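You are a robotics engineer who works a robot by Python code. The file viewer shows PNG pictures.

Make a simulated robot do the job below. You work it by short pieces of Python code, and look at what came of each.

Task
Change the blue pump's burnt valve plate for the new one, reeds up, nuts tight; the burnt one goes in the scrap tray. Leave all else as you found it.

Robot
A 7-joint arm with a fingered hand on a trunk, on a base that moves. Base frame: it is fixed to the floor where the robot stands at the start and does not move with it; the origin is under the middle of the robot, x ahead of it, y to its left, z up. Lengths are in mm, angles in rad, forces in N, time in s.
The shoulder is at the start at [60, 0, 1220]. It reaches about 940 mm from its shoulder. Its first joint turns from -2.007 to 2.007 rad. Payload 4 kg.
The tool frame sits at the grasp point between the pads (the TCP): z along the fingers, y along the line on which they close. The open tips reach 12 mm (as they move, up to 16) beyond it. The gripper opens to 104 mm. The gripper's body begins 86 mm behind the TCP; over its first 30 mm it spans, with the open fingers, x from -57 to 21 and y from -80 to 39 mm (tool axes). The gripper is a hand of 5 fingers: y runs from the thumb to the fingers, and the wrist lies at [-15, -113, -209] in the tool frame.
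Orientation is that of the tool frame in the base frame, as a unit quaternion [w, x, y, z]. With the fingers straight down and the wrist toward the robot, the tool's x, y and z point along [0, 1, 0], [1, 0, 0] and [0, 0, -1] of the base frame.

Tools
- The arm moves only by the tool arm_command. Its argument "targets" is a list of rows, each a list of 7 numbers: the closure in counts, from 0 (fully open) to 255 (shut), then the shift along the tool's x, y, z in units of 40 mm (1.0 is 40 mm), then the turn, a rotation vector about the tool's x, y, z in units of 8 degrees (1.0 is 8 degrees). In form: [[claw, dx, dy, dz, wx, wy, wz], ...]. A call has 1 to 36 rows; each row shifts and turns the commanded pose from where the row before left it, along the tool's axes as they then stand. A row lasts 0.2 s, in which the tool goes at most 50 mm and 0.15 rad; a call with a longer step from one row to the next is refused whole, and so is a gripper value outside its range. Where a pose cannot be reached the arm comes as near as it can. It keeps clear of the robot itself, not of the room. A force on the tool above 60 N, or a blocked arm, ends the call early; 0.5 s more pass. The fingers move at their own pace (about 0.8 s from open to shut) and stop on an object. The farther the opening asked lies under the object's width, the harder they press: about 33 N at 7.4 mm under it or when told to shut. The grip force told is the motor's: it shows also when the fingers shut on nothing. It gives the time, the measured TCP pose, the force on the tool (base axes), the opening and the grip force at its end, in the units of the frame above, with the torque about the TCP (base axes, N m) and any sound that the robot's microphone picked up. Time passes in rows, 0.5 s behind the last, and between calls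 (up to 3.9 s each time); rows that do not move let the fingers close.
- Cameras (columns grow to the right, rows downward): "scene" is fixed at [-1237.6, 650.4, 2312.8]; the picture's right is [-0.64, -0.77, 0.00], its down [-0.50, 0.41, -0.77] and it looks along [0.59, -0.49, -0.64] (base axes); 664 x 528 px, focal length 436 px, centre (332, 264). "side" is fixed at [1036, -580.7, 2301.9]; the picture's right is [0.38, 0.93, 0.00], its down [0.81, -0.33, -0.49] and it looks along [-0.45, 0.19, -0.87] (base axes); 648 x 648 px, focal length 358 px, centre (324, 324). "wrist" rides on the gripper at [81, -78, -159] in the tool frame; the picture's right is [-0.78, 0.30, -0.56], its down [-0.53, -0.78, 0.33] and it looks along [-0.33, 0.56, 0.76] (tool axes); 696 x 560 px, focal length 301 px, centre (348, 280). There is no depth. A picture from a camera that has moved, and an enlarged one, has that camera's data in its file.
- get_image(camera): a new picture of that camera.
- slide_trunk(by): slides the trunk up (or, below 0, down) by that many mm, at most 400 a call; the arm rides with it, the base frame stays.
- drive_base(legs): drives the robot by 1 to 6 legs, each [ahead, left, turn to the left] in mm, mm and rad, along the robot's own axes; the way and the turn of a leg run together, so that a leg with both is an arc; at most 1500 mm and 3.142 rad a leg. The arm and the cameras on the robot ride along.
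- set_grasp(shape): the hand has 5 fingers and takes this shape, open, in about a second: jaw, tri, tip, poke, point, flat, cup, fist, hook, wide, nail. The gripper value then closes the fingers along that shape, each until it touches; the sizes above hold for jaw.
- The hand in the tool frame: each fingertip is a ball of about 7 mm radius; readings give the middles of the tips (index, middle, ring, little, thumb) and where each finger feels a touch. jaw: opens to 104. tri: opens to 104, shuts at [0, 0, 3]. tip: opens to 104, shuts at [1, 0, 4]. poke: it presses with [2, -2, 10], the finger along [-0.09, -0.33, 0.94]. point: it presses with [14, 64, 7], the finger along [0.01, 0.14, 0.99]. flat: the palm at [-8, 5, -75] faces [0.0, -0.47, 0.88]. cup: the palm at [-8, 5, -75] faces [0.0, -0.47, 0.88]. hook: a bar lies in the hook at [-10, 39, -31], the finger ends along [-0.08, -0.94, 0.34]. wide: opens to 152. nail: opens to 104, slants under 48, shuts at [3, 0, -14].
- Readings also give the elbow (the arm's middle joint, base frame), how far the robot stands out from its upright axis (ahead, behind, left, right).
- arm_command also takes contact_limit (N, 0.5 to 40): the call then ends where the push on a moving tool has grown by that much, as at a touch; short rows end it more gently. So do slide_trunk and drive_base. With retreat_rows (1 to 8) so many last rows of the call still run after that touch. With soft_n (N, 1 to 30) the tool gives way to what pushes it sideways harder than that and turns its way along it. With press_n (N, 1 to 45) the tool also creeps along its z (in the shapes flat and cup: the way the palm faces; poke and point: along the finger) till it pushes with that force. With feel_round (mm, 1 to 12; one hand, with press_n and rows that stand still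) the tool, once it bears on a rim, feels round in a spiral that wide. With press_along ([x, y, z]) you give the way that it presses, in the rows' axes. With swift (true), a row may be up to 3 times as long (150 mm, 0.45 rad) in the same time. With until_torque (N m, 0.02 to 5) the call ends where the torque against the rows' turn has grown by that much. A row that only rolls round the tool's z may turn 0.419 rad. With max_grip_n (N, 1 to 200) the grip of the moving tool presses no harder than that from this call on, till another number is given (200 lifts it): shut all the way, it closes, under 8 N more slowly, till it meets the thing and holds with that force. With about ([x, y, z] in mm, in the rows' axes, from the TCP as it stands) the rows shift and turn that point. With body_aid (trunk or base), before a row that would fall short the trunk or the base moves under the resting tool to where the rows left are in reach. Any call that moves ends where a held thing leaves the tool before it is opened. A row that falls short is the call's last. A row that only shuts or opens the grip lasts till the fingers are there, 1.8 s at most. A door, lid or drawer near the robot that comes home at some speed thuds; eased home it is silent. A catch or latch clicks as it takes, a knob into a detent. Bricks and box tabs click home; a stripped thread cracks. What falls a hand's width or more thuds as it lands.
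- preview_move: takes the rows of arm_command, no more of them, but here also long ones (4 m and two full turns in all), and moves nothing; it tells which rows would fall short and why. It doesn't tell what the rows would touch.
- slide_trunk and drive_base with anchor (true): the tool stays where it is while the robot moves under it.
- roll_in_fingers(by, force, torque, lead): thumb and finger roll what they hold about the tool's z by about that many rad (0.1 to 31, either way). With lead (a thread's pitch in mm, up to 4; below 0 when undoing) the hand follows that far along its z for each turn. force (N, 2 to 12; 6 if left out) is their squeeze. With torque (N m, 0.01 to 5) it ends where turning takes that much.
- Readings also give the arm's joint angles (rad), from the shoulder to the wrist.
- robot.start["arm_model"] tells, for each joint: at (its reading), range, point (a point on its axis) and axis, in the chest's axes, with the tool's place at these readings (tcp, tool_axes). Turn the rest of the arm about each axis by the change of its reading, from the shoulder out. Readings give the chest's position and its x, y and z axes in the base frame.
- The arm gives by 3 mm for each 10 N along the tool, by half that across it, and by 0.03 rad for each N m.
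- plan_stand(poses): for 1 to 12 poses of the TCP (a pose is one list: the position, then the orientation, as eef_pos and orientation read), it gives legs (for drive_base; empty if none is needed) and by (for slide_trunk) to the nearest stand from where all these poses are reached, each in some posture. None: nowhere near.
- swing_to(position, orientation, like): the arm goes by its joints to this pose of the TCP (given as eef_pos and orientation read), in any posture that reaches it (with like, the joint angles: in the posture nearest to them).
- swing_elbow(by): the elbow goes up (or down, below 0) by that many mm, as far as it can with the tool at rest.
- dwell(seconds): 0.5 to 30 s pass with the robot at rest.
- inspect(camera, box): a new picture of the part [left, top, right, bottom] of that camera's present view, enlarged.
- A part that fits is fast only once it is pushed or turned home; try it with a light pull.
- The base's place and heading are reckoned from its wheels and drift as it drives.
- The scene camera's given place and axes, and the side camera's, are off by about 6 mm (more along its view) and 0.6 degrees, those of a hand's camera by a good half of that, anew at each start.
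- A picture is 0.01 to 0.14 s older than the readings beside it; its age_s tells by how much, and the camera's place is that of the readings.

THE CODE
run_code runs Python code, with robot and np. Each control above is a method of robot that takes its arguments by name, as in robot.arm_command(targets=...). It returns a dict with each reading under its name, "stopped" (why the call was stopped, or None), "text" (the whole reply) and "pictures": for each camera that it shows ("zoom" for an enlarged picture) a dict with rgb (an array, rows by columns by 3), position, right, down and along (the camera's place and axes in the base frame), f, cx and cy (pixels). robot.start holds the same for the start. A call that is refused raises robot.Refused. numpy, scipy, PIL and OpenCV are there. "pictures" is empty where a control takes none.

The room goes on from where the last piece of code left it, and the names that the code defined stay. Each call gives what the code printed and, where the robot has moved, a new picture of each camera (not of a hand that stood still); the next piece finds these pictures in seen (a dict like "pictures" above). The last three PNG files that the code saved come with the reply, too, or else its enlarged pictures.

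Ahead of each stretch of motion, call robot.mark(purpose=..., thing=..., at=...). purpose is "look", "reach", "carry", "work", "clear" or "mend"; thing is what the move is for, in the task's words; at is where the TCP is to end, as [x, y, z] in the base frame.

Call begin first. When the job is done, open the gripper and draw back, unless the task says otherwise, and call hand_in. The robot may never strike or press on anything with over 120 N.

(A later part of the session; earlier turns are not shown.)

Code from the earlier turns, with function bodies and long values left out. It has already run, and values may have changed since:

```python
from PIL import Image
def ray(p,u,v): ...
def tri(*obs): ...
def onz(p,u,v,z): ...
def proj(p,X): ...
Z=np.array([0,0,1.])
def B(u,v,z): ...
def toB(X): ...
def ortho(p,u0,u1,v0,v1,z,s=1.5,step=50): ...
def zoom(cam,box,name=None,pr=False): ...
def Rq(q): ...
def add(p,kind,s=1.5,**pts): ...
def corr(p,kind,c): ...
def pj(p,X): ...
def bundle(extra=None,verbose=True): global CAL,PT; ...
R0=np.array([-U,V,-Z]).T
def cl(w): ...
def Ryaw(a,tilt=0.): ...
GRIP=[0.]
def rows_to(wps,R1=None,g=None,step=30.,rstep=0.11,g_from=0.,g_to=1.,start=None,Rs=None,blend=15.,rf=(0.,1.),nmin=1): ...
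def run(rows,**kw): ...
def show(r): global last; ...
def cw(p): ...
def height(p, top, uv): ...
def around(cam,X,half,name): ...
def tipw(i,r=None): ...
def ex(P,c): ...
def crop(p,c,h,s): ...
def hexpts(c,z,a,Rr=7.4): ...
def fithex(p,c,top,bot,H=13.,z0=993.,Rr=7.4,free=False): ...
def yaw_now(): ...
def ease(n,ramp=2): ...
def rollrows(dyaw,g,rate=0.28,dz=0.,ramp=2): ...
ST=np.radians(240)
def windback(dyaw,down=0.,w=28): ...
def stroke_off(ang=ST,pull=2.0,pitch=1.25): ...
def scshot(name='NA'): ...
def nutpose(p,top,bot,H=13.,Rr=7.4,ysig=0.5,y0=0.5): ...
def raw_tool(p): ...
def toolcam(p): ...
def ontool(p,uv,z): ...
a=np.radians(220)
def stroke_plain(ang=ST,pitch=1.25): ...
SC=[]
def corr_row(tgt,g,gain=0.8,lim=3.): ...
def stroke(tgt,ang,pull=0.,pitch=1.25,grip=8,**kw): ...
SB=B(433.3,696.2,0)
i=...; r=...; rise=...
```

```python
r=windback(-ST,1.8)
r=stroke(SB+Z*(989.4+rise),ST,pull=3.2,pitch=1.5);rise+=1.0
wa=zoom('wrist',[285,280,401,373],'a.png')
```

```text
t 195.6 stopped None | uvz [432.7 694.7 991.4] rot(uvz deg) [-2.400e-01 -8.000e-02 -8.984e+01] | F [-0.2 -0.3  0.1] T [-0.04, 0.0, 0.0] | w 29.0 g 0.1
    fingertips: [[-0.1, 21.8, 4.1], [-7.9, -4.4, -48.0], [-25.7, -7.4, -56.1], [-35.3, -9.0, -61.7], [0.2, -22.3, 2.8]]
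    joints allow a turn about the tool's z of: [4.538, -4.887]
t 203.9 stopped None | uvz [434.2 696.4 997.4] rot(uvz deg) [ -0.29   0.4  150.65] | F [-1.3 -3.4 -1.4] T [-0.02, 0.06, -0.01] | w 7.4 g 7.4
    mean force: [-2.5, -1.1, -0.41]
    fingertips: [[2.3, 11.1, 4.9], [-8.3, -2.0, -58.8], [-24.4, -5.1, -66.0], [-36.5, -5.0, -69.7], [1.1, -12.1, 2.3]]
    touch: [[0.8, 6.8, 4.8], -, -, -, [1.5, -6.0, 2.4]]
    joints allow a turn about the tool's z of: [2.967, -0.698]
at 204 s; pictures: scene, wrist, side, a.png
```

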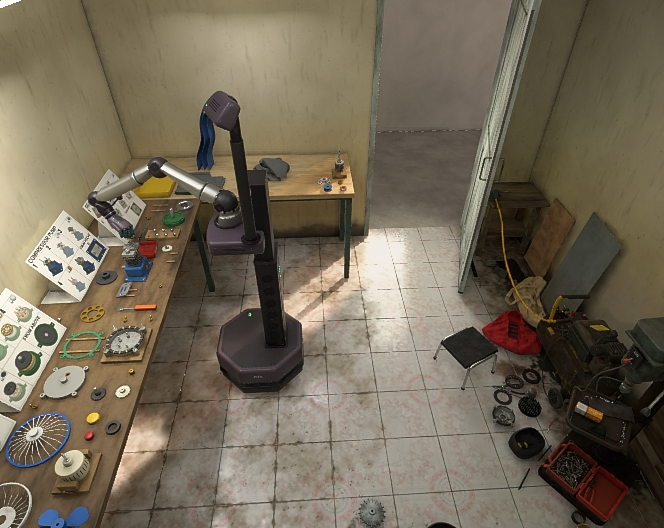

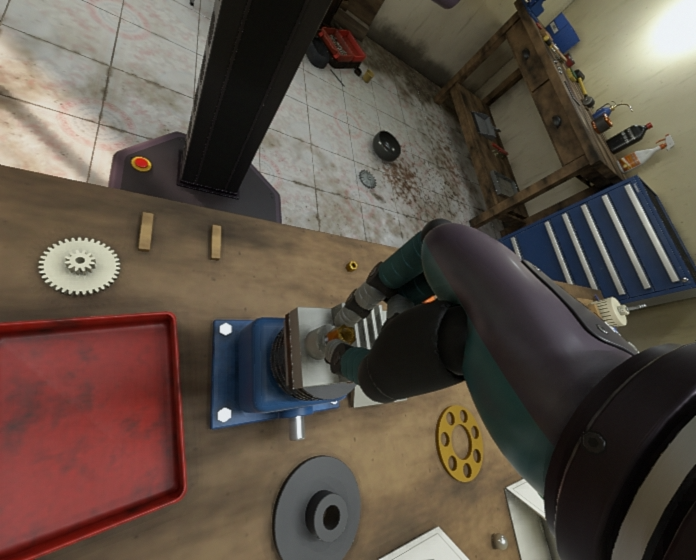

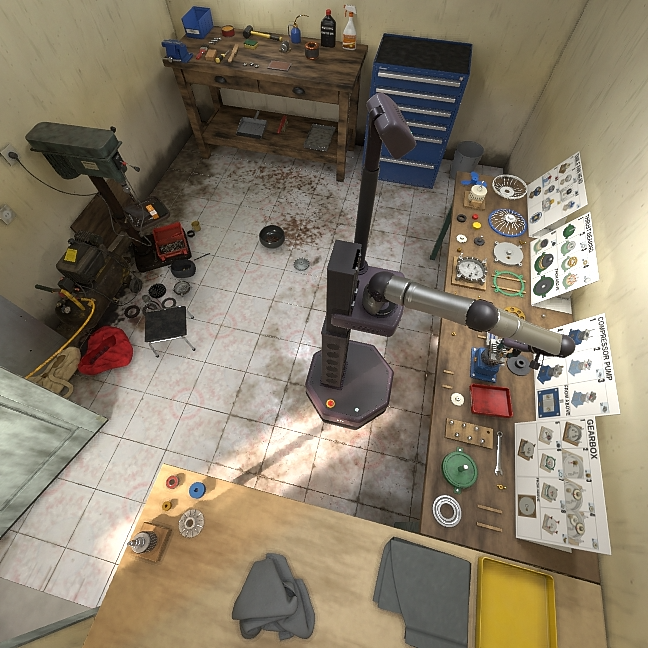

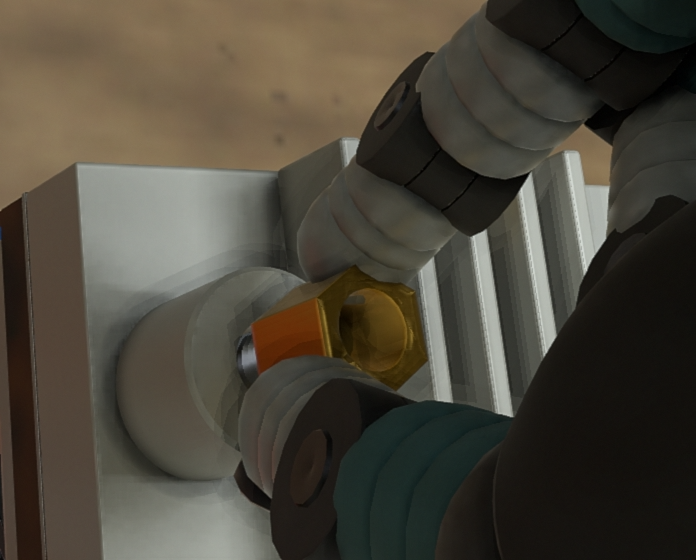

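```python
d=Rq(last['orientation']).T@np.array([-0.8,-0.35,0])
r=run([[255,d[0]/40,d[1]/40,-1/40,0,0,0]]+[[255,0,0,-2/40,0,0,0]]*2+[[255,0,0,-3/40,0,0,0]]*3,contact_limit=3.5)
wa=zoom('wrist',[285,280,401,373],'a.png')
```

```text
t 205.6 stopped None | uvz [ 433.5  695.9 1010.9] rot(uvz deg) [-5.0000e-02  1.5000e-01  1.5049e+02] | F [ 0.1 -0.5  0.8] T [0.02, 0.02, 0.0] | w 7.9 g 8.0
    fingertips: [[2.2, 10.4, 4.7], [-8.3, -2.0, -58.8], [-24.4, -5.1, -66.0], [-36.5, -5.0, -69.7], [0.9, -12.4, 2.9]]
    touch: [[2.0, 6.1, 4.2], -, -, -, [0.5, -7.0, 2.8]]
    joints allow a turn about the tool's z of: [2.967, -0.698]
at 206 s; pictures: scene, wrist, side, a.png
```

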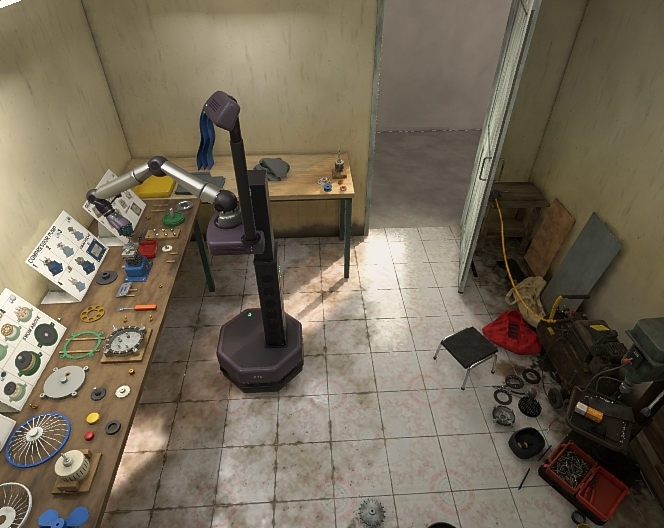

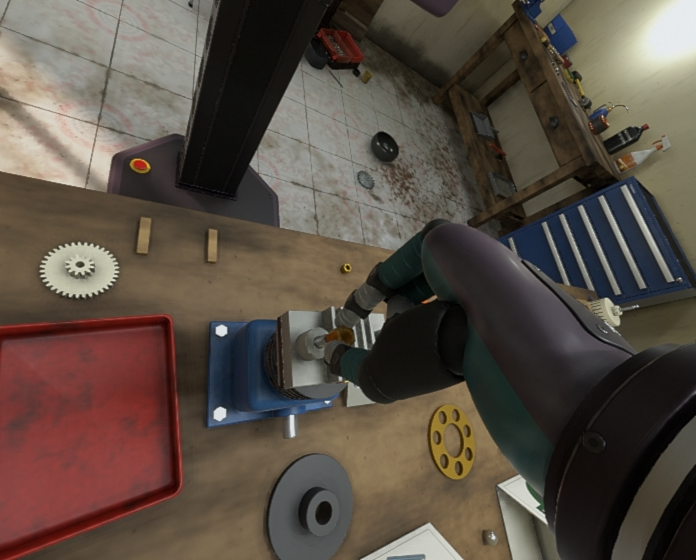

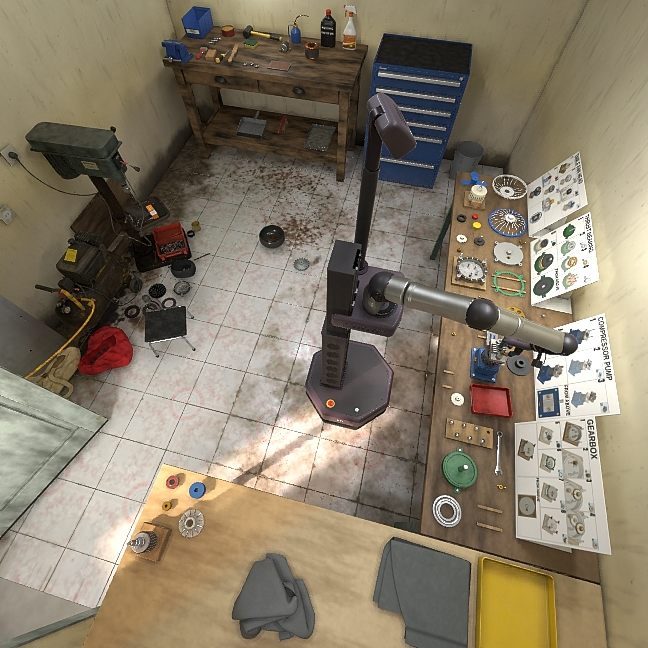

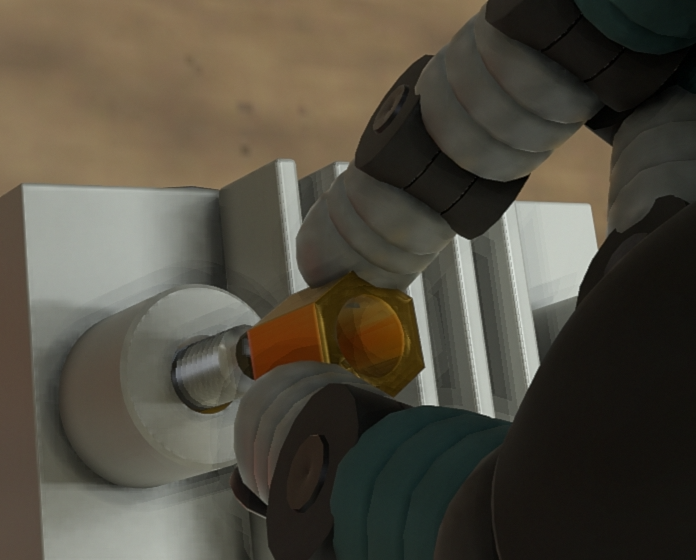

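```python
x=nutpose(wa,[(354,271),(411,297),(426,366),(316,303),(328,360)],[(247,331),(256,395)][:1],y0=-0.5,ysig=0.3)
s2=around('scene',last['eef_pos'],14,'a.png');s1=around('side',last['eef_pos'],14,'b.png')
```

```text
centre [-1.9 -0.2  7.1] tilt deg [7.1 0.4] ang 0.8 cost 34.2
at 206 s; pictures: a.png, b.png
```

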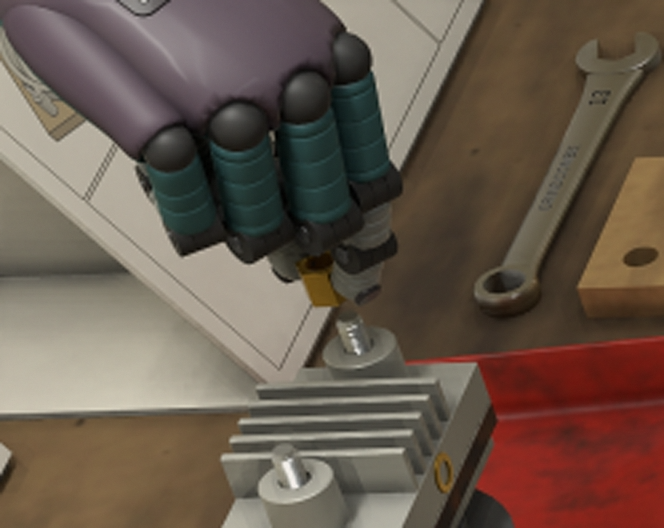

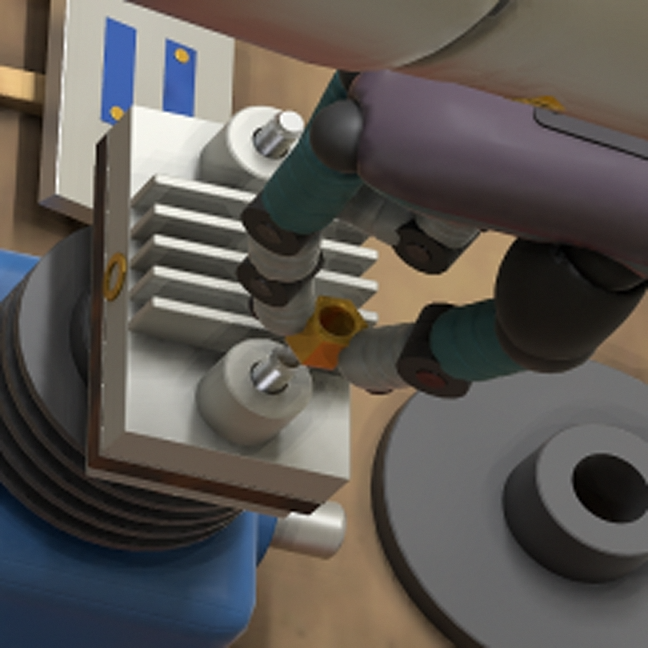

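```python
PB=B(315,555,813)
robot.mark(purpose='carry',thing='right nut, onto the bench',at=list(map(float,PB)))
rows=rows_to([B(425,680,1028),B(330,565,990),B(315,555,820)],Ryaw(0,np.radians(-5)),step=32,rstep=0.145,blend=60,rf=(0,0.88))
print(len(rows));r=run(rows)
r=run(rows_to([B(315,555,807)],step=2.4),contact_limit=2)
wb=zoom('wrist',[285,280,401,373],'a.png');s2=around('scene',PB,14,'b.png')
```

```text
27
t 211.5 stopped None | uvz [314.9 555.3 819.6] rot(uvz deg) [ 5.26 -0.23 -0.03] | F [ 0.2 -0.2  0.1] T [-0.02, 0.01, 0.02] | w 7.5 g 8.3
    fingertips: [[0.6, 10.2, 5.2], [-8.3, -2.0, -58.8], [-24.4, -5.1, -66.0], [-36.5, -5.0, -69.7], [0.5, -12.9, 3.3]]
    touch: [[1.4, 5.9, 4.6], -, -, -, [-0.1, -7.1, 2.7]]
    joints allow a turn about the tool's z of: [0.175, -4.363]
t 213.2 stopped stopped in row 6: the force on the tool changed by as much as was asked; the commanded pose now lies on the row's line, as far along as the tool got | uvz [315.7 555.7 813. ] rot(uvz deg) [ 5.26 -0.23 -0.03] | F [ 0.6 -0.2  0.7] T [-0.01, 0.02, -0.02] | w 8.2 g 7.9
    fingertips: [[1.0, 10.0, 4.8], [-8.3, -2.0, -58.8], [-24.4, -5.1, -66.0], [-36.5, -5.0, -69.7], [0.5, -12.9, 3.3]]
    touch: [[1.0, 4.3, 4.4], -, -, -, [-0.4, -7.9, 3.7]]
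    joints allow a turn about the tool's z of: [0.175, -4.363]
    stopped in row 6: the force on the tool changed by as much as was asked; the commanded pose now lies on the row's line, as far along as the tool got
at 213 s; pictures: scene, wrist, side, a.png, b.png
```

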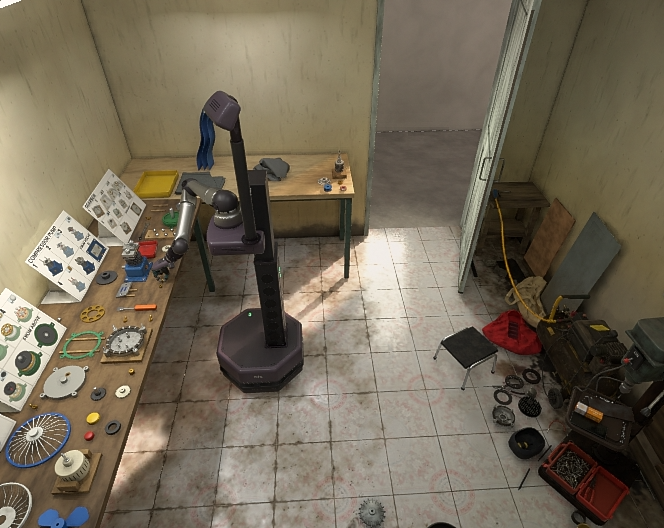

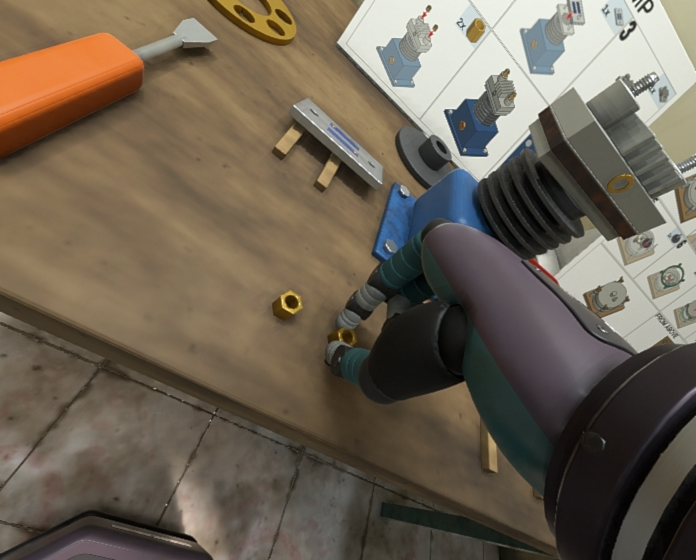

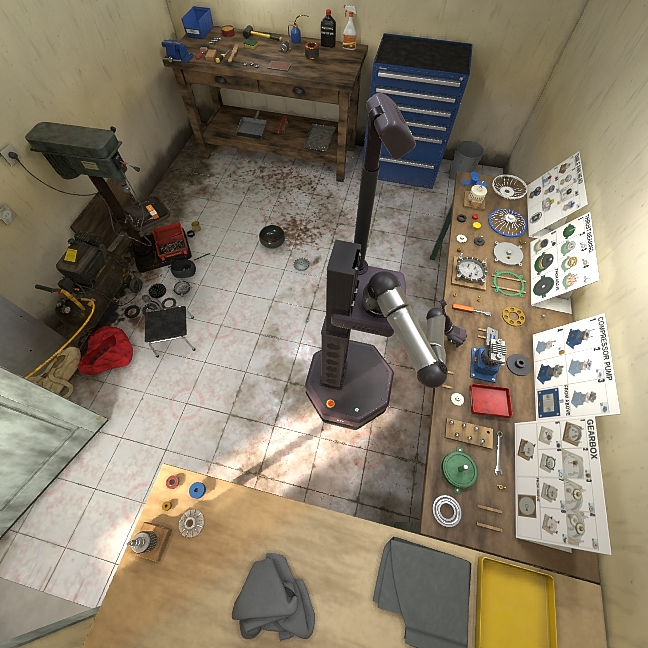

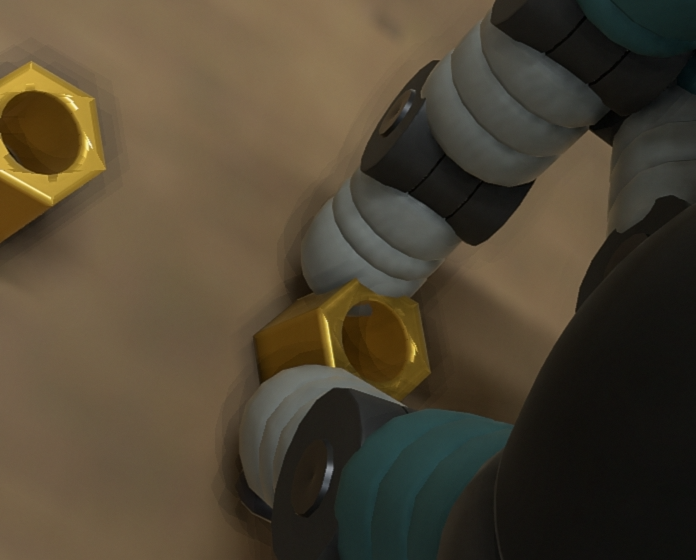

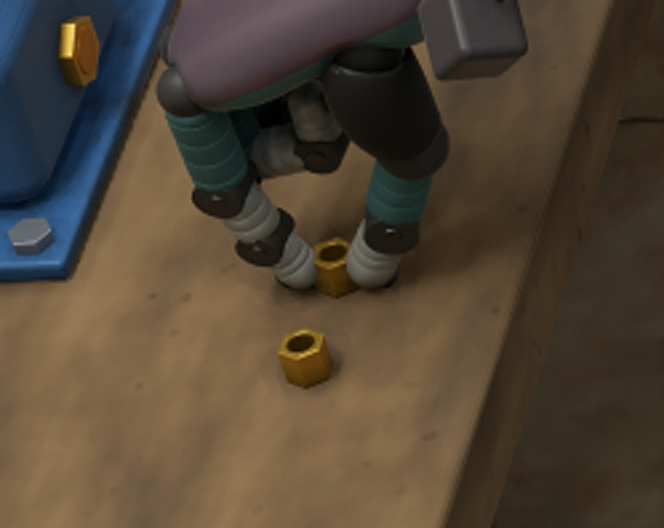

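```python
print(last['joint angles'],toB(last['elbow']))
robot.mark(purpose='clear',thing='right nut',at=list(map(float,B(315,555,835))))
GRIP[0]=255
r=run([[cl(22),0,0,-0.5/40,0,0,0],[cl(28),0,0,0,0,0,0],[cl(28),0,0,-6/40,0,0,0],[cl(28),0,0,-16/40,0,0,0]])
wn=zoom('wrist',[250,275,366,368],'a.png')
robot.mark(purpose='reach',thing='head of the blue pump',at=list(map(float,B(399.3,696.7,970))))
r=run(rows_to([B(335,580,1000),B(399.3,696.7,1012)],R0,g=cl(100),step=38,blend=70,g_from=0.3))
r=robot.set_grasp(shape='tri');show(r);GRIP[0]=0;print(last['joint angles'],toB(last['elbow']))
s2=around('scene',B(399,697,1010),25,'b.png')
wb=zoom('wrist',[240,260,420,405],'c.png')
```

```text
[0.88, 1.77, 0.888, 2.178, 0.18, -1.22, -1.347] [ 650.3  392.8 1152.5]
t 215.6 stopped None | uvz [315.2 554.3 835.5] rot(uvz deg) [ 5.26 -0.23 -0.03] | F [0.4 0.7 0.3] T [0.0, -0.02, 0.01] | w 30.5 g 0.0
    fingertips: [[-0.6, 20.5, 4.6], [-9.9, -4.1, -48.3], [-24.9, -5.8, -54.6], [-36.5, -7.6, -61.6], [-0.9, -21.7, 3.0]]
    joints allow a turn about the tool's z of: [0.349, -4.363]
t 218.1 stopped None | uvz [ 400.5  697.3 1011.3] rot(uvz deg) [-0.29  0.15  0.01] | F [ 0.3 -1.1 -0.1] T [0.0, 0.03, 0.02] | w 94.6 g 0.0
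    fingertips: [[0.3, 54.5, 3.7], [-9.9, -4.1, -48.3], [-24.9, -5.8, -54.6], [-36.5, -7.6, -61.6], [0.3, -57.8, 1.2]]
    joints allow a turn about the tool's z of: [5.934, -0.524]
t 219.0 stopped None | uvz [ 400.7  697.6 1011.3] rot(uvz deg) [-0.11 -0.04  0.01] | F [ 0.4  0.6 -0.2] T [-0.02, 0.0, -0.02] | w 95.5 g 0.1
    fingertips: [[9.9, 57.2, 2.8], [-9.2, 51.8, 4.5], [-24.9, -5.8, -54.6], [-36.5, -7.6, -61.6], [-0.7, -59.0, 2.9]]
[0.997, 1.312, 1.389, 1.908, 1.169, -0.951, -2.025] [ 668.8  360.4 1308.5]
at 221 s; pictures: scene, wrist, side, a.png, b.png, c.png
```

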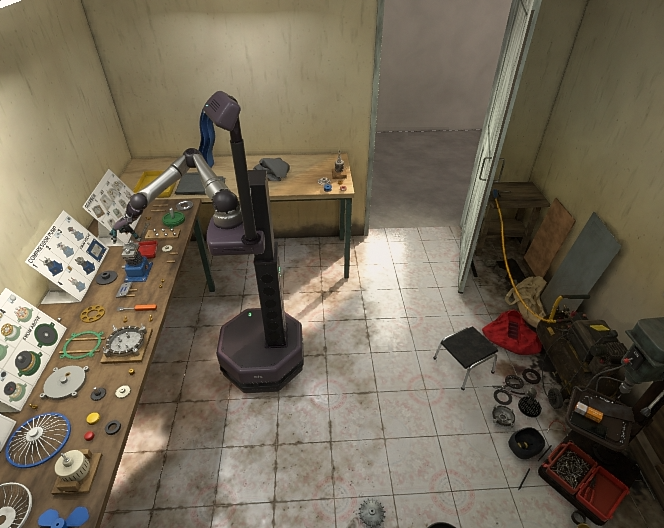

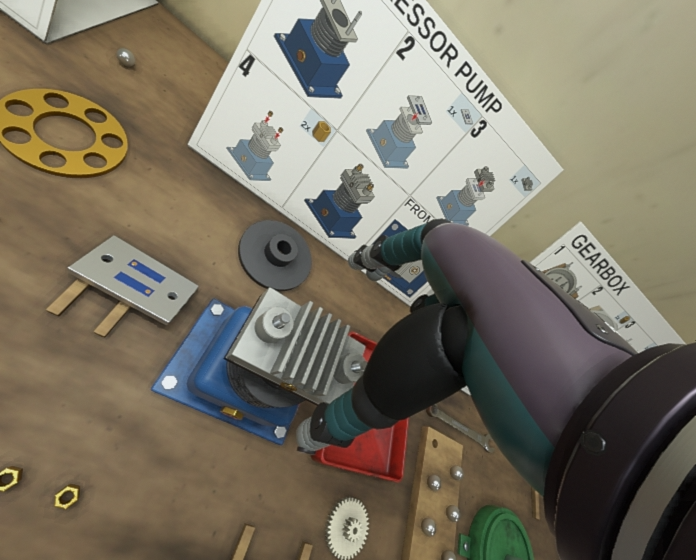

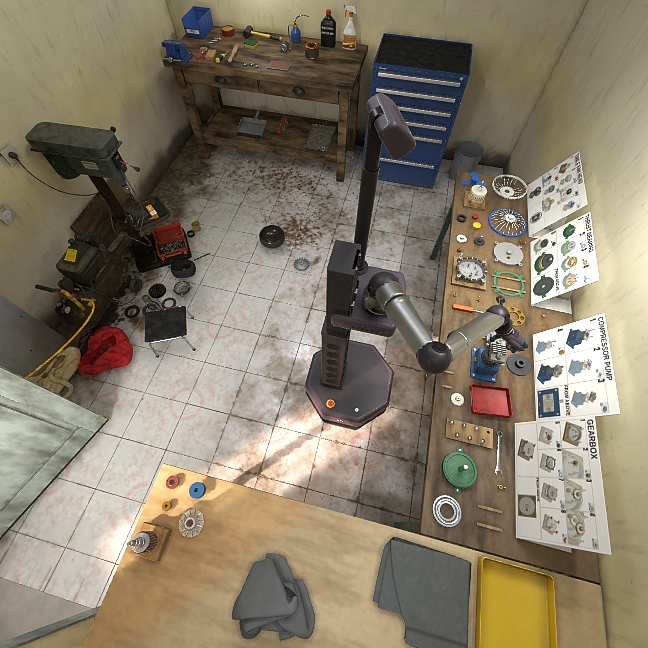

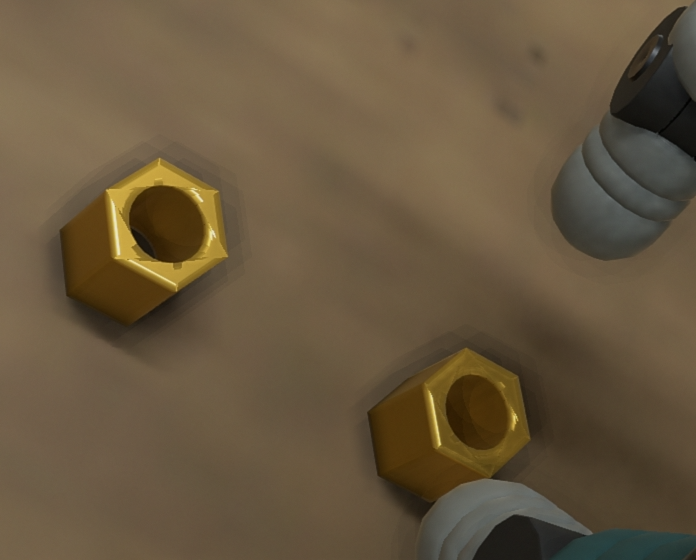

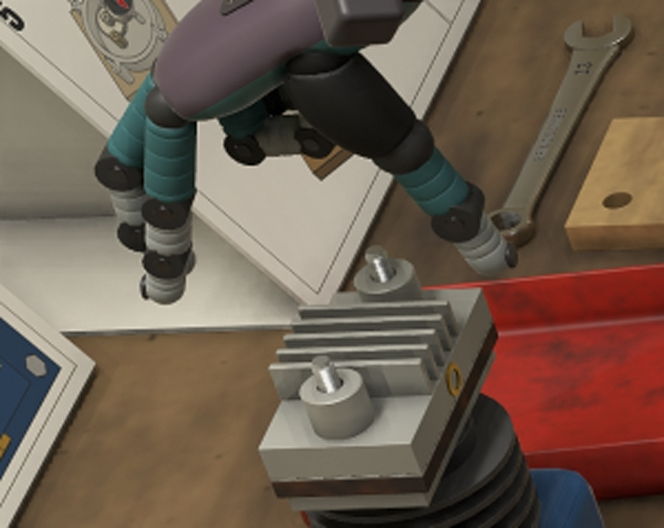

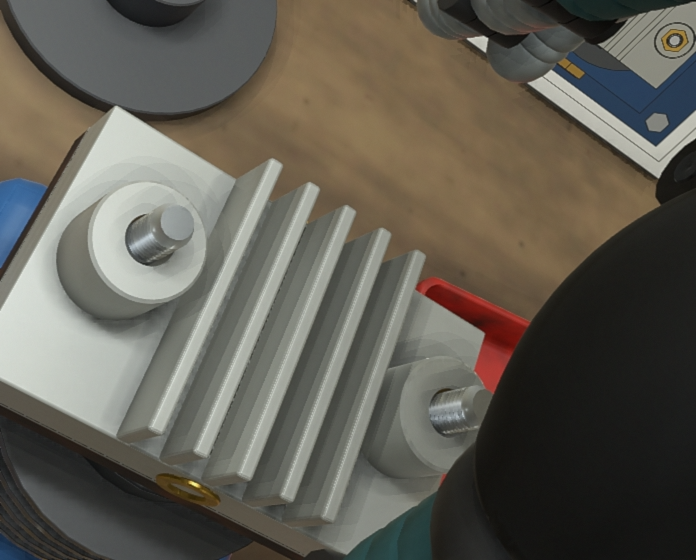

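```python
q=cw(wb)
print('HAb',toB(onz(q,115,106,960.3)),'HBb',toB(onz(q,485,335,960.3)))
for top,bot in [((150,432),(121,438)),((196,454),(162,459)),((239,477),(203,481)),((282,497),(243,500)),((323,519),(284,522)),((272,159),(235,180))]:
    b=onz(q,*bot,960.3);print(toB(b),height(q,b,top))
print('stud A top',toB(onz(q,177,222,990.4)))
q=cw(wn)
tA=[(160,158),(220,191),(229,257),(177,292),(116,259),(107,189)];tBn=[(466,348),(518,376),(531,438),(491,477),(438,450),(424,385)]
print(toB(onz(q,*np.mean(tA,0),815.7)),toB(onz(q,*np.mean(tBn,0),815.7)))
print(fithex(q,B(276,555,0),tA,[(61,230),(67,294),(127,324)],z0=816,free=True),fithex(q,B(316,555,0),tBn,[(368,413),(378,475)],z0=816,free=True))
NUTB=onz(q,*np.mean(tBn,0),815.7)
```

```text
HAb [353.1 724.3 960.3] HBb [448.9 723.6 960.3]
[382.3 669.3 960.3] 973.7
[390.8 669.2 960.3] 975.1
[399.8 668.9 960.3] 975.2
[408.6 669.1 960.3] 975.6
[418.  668.9 960.3] 975.0
[381.5 724.1 960.3] 976.3
stud A top [366.4 697.  990.4]
[275.9 554.3 815.7] [317.2 553.7 815.7]
(np.float64(814.69), np.float64(1.8), array([ 0.11, -0.15]), np.float64(7.0)) (np.float64(814.62), np.float64(3.0), array([ 1.05, -1.6 ]), np.float64(3.4))
at 221 s; pictures: none, as the robot has not moved
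```

```python
tH=B(403.5,696.7,972.5)
r=run(rows_to([tH],R0,g=cl(70),step=14)+[[cl(70),0,0,0,0,0,0]])
r=run([corr_row(tH,cl(64),0.7),[255,0,0,0,0,0,0],[255,0,0,0,0,0,0]],max_grip_n=16)
s2=around('scene',B(399,697,975),20,'a.png')
wb=zoom('wrist',[240,260,420,405],'b.png');s1=around('side',B(399,697,975),20,'c.png')
```

```text
t 224.1 stopped None | uvz [401.5 696.1 972.8] rot(uvz deg) [-0.11 -0.04  0.01] | F [0.4 0.8 0.5] T [-0.01, 0.0, -0.01] | w 70.1 g 0.1
    fingertips: [[9.1, 42.1, 3.6], [-8.9, 40.9, 3.6], [-24.8, -7.8, -55.0], [-36.2, -8.0, -62.8], [0.4, -40.1, 3.8]]
    joints allow a turn about the tool's z of: [5.934, -0.524]
t 225.8 stopped None | uvz [403.7 697.1 970.5] rot(uvz deg) [-0.14  0.07  0.01] | F [ 0.6  1.3 -0.5] T [-0.06, 0.01, 0.03] | w 44.7 g 16.6
    mean force: [0.44, 0.83, -0.01]
    fingertips: [[9.5, 27.7, 3.6], [-8.9, 30.9, 3.6], [-24.0, -7.6, -57.4], [-36.0, -7.4, -64.4], [0.0, -27.4, 2.2]]
    touch: [[7.8, 27.3, 3.5], [-7.0, 26.9, 3.5], -, -, [-1.9, -28.5, 4.3]]
    joints allow a turn about the tool's z of: [5.934, -0.524]
at 226 s; pictures: scene, wrist, side, a.png, b.png, c.png
```

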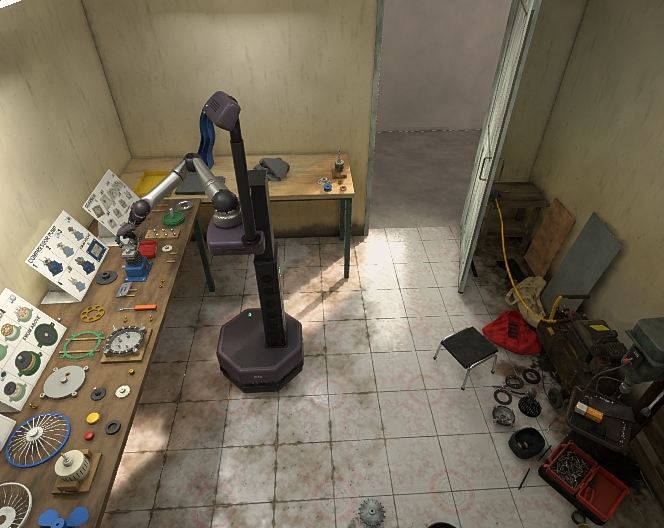

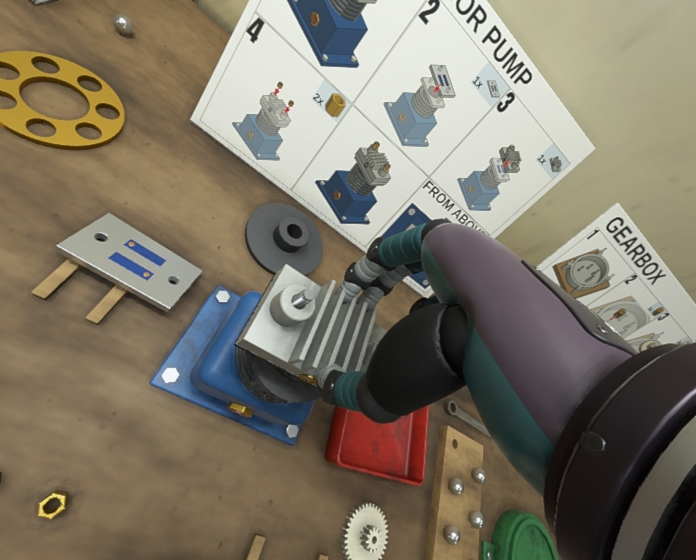

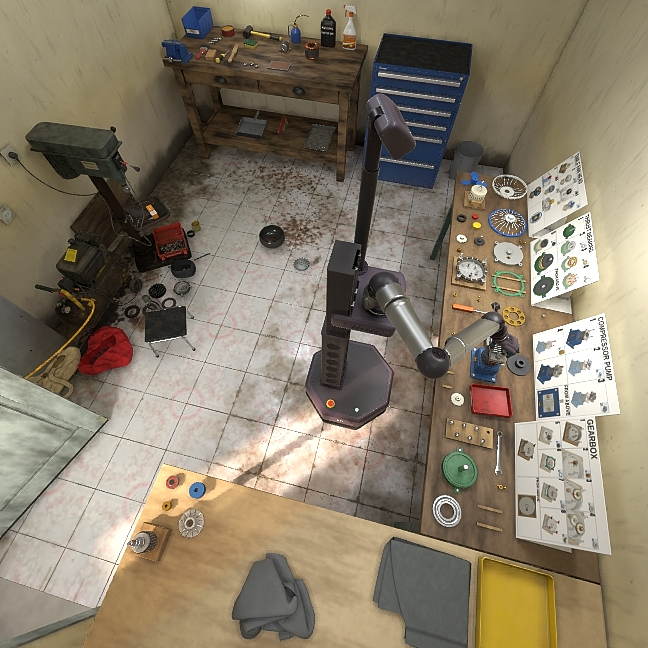

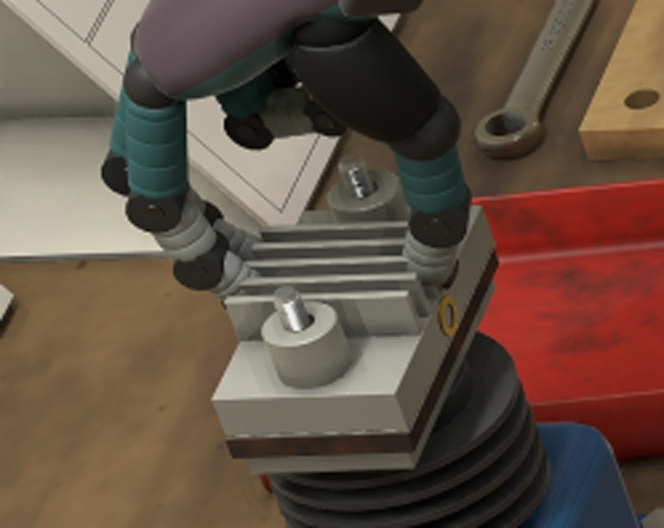

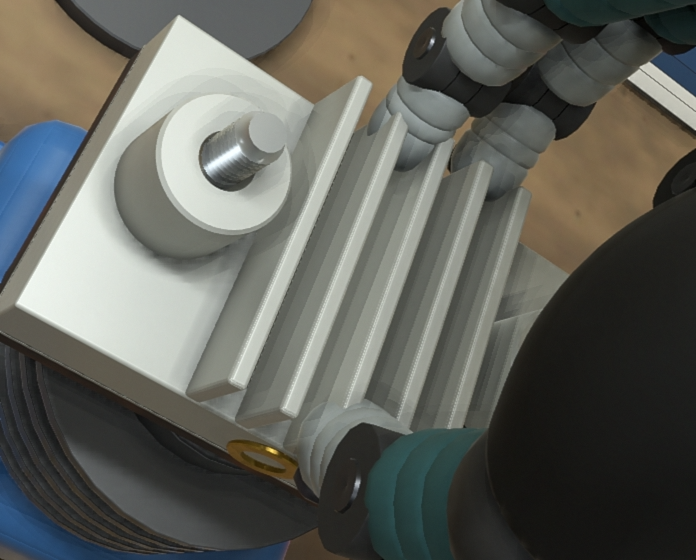

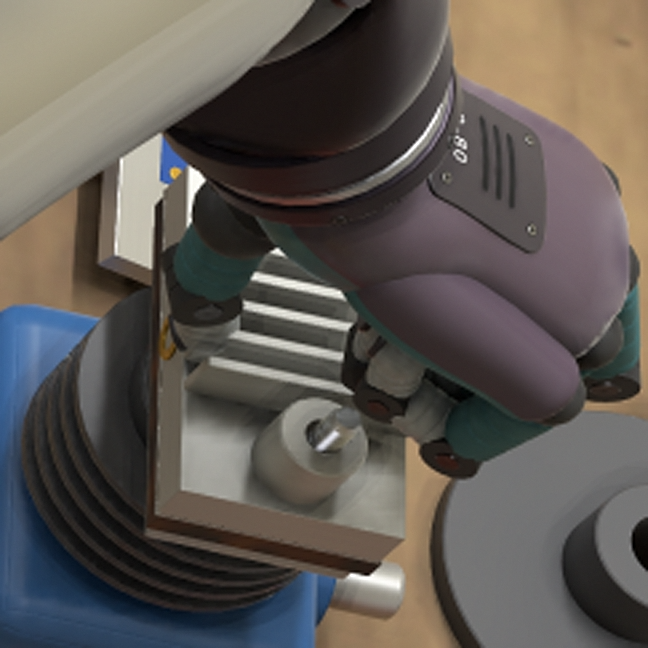

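```python
HG=dict(tcp=np.array(last['eef_pos']),q=last['orientation'],pic=wb)
robot.mark(purpose='carry',thing='head of the blue pump, off the studs',at=list(map(float,B(403.5,696.7,1028))))
r=run([[255,0,0,-k/40,0,0,0] for k in [2,3,4]+[5]*9+[3]],contact_limit=10)
s2=around('scene',B(399,697,985),22,'a.png')
wb=zoom('wrist',[240,260,420,405],'b.png')
```

```text
t 228.8 stopped None | uvz [ 404.4  696.  1027.9] rot(uvz deg) [-0.04  0.11 -0.1 ] | F [ 0.4 -1.1 -2. ] T [0.01, -0.03, -0.01] | w 38.7 g 16.0
    fingertips: [[8.7, 24.6, 3.6], [-8.7, 29.6, 3.9], [-25.6, -4.5, -64.7], [-37.9, -6.2, -69.9], [-0.8, -27.9, 3.5]]
    touch: [[8.9, 26.0, 6.4], [-8.5, 26.2, 4.1], -, -, [-3.7, -29.5, 5.4]]
    joints allow a turn about the tool's z of: [5.934, -0.524]
at 229 s; pictures: scene, wrist, side, a.png, b.png
```

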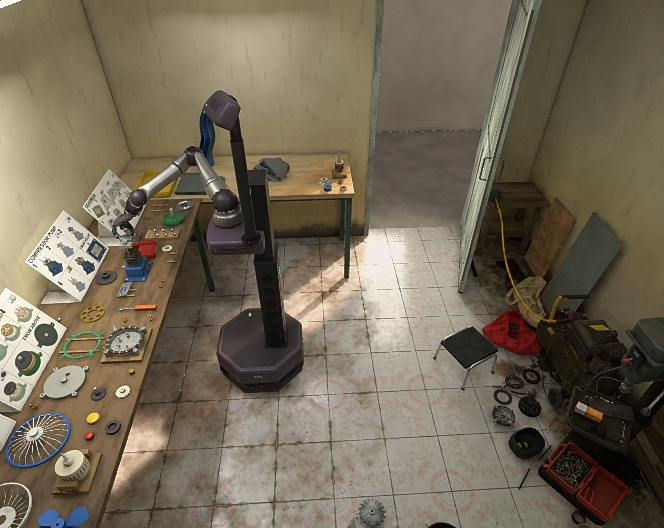

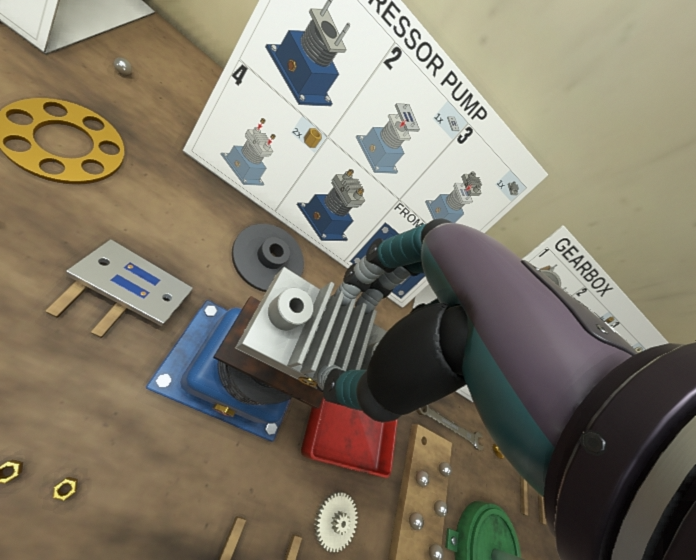

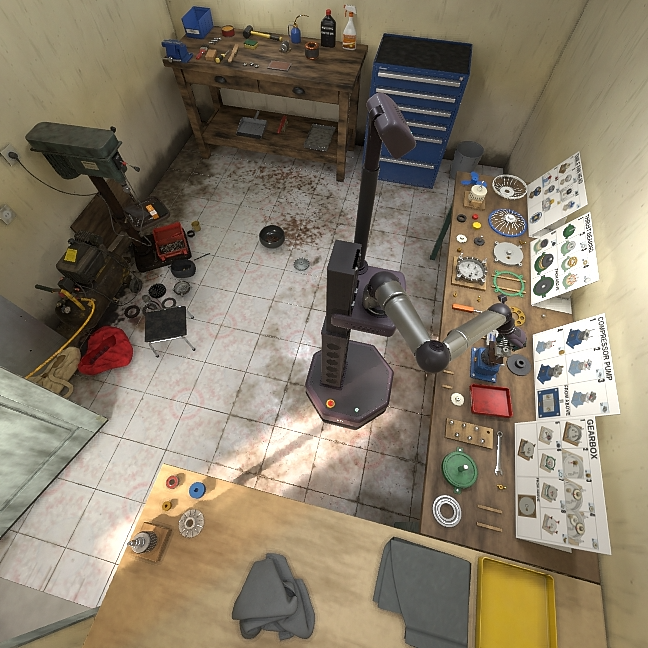

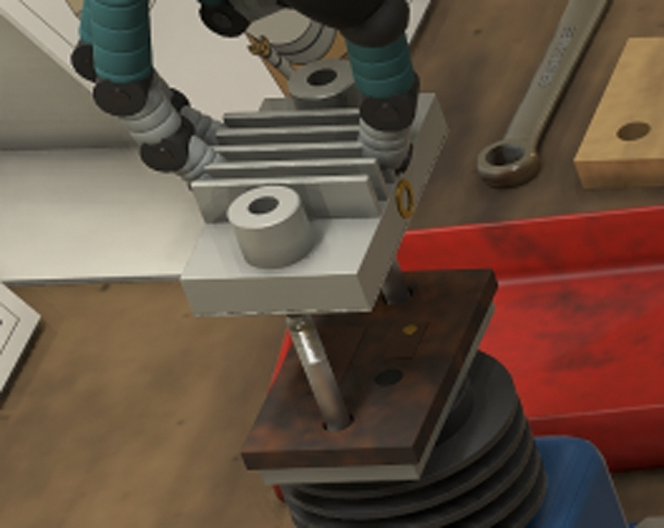

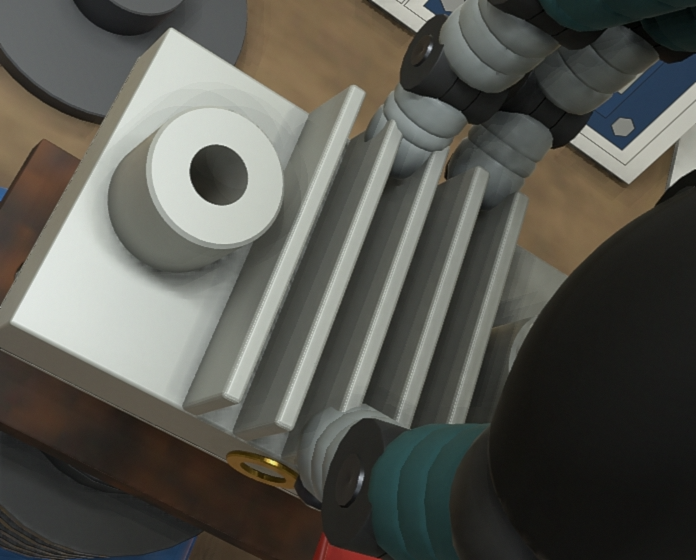

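```python
robot.mark(purpose='carry',thing='head of the blue pump, onto the bench',at=list(map(float,B(403,555,830))))
r=run(rows_to([B(403,565,1030),B(403,555,838)],R0,step=28,blend=70),max_grip_n=12)
r=run(rows_to([B(403,555,823)],step=2.6),contact_limit=3.5)
s2=around('scene',B(399,555,830),22,'a.png')
wb=zoom('wrist',[240,260,420,405],'b.png');print(last['joint angles'],toB(last['elbow']))
```

```text
t 232.1 stopped None | uvz [401.5 556.1 839.8] rot(uvz deg) [-0.11 -0.04 -0.1 ] | F [ 0.1  0.4 -3.2] T [-0.02, 0.02, -0.01] | w 38.1 g 12.5
    fingertips: [[8.8, 23.9, 3.7], [-8.2, 27.7, 3.9], [-25.6, -4.5, -64.7], [-37.1, -4.4, -70.3], [0.0, -28.6, 2.9]]
    touch: [[8.7, 25.6, 5.7], [-7.6, 25.7, 3.0], -, -, [-3.0, -31.5, 4.9]]
    joints allow a turn about the tool's z of: [0.698, -4.014]
t 234.2 stopped stopped in row 8: the force on the tool changed by as much as was asked; the commanded pose now lies on the row's line, as far along as the tool got | uvz [403.1 556.1 829.7] rot(uvz deg) [-0.14  0.07 -0.1 ] | F [ 0.3  0.5 -0.4] T [0.0, 0.05, 0.0] | w 38.1 g 11.6
    fingertips: [[8.8, 23.9, 3.7], [-8.2, 27.7, 3.9], [-25.6, -4.5, -64.7], [-37.1, -4.4, -70.3], [0.0, -28.6, 2.9]]
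    touch: [[9.7, 25.2, 5.5], [-8.4, 24.9, 3.9], -, -, [-2.0, -30.7, 5.5]]
    joints allow a turn about the tool's z of: [0.524, -4.014]
    stopped in row 8: the force on the tool changed by as much as was asked; the commanded pose now lies on the row's line, as far along as the tool got
[1.197, 1.691, 0.96, 2.194, 0.377, -0.988, -1.663] [ 709.7  302.9 1176.6]
at 234 s; pictures: scene, wrist, side, a.png, b.png
```

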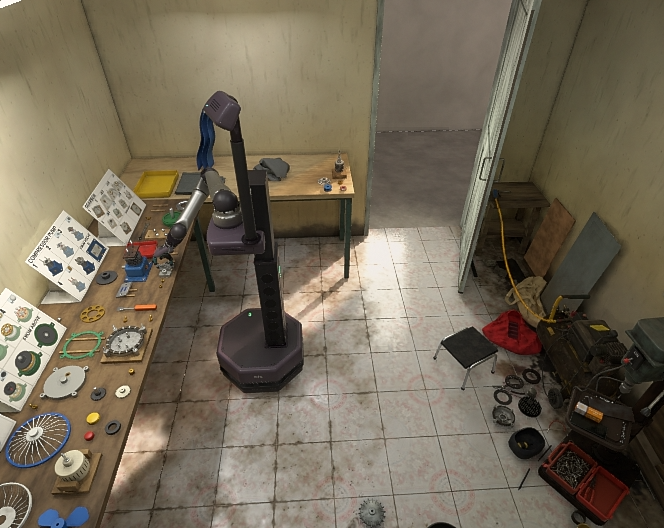

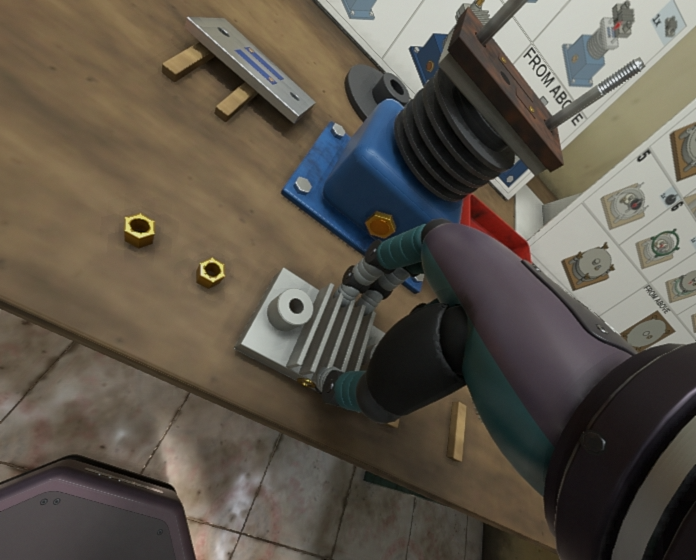

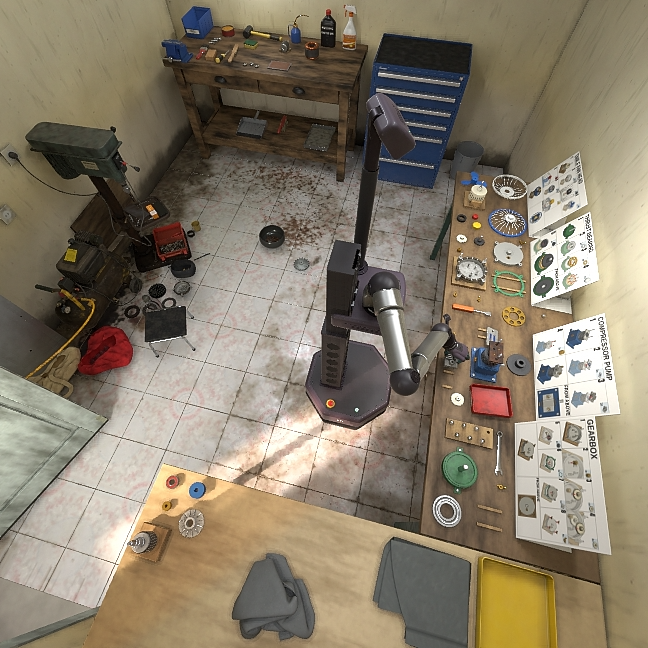

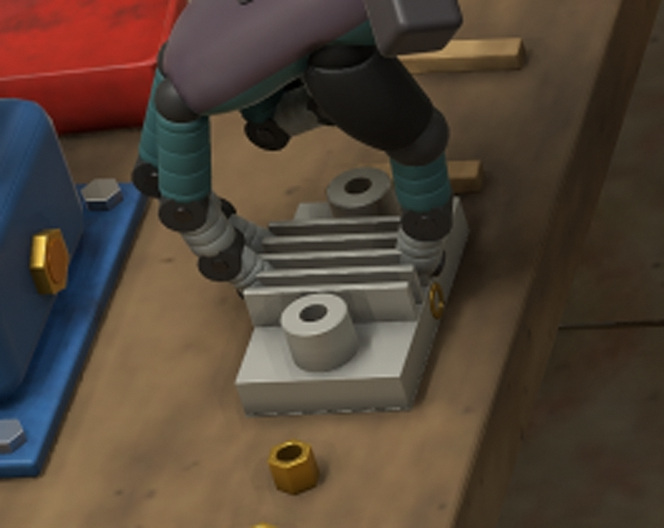

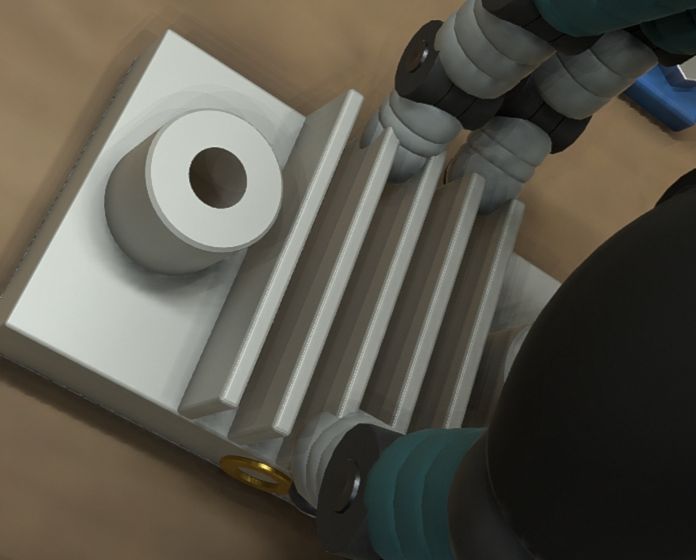

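```python
HSET=dict(tcp=np.array(last['eef_pos']),q=last['orientation'],pic=wb)
wp=zoom('wrist',[430,0,660,185],'c.png')
robot.mark(purpose='clear',thing='head of the blue pump',at=list(map(float,B(403,555,870))))
r=run([[cl(72),0,0,0,0,0,0]])
wb=zoom('wrist',[225,255,405,400],'b.png')
```

```text
t 235.6 stopped None | uvz [403.  555.9 829.8] rot(uvz deg) [ 0.   0.  -0.1] | F [ 0.5 -1.   0. ] T [0.03, -0.04, 0.0] | w 74.1 g 0.0
    mean force: [-0.09, 0.37, -1.12]
    fingertips: [[8.6, 42.7, 4.0], [-8.9, 43.4, 4.0], [-24.4, -7.2, -56.5], [-36.5, -8.4, -62.3], [0.0, -48.7, 2.7]]
    touch: [-, -, -, -, [-0.4, -49.0, 0.1]]
    joints allow a turn about the tool's z of: [0.524, -4.014]
at 236 s; pictures: scene, wrist, side, c.png, b.png
```

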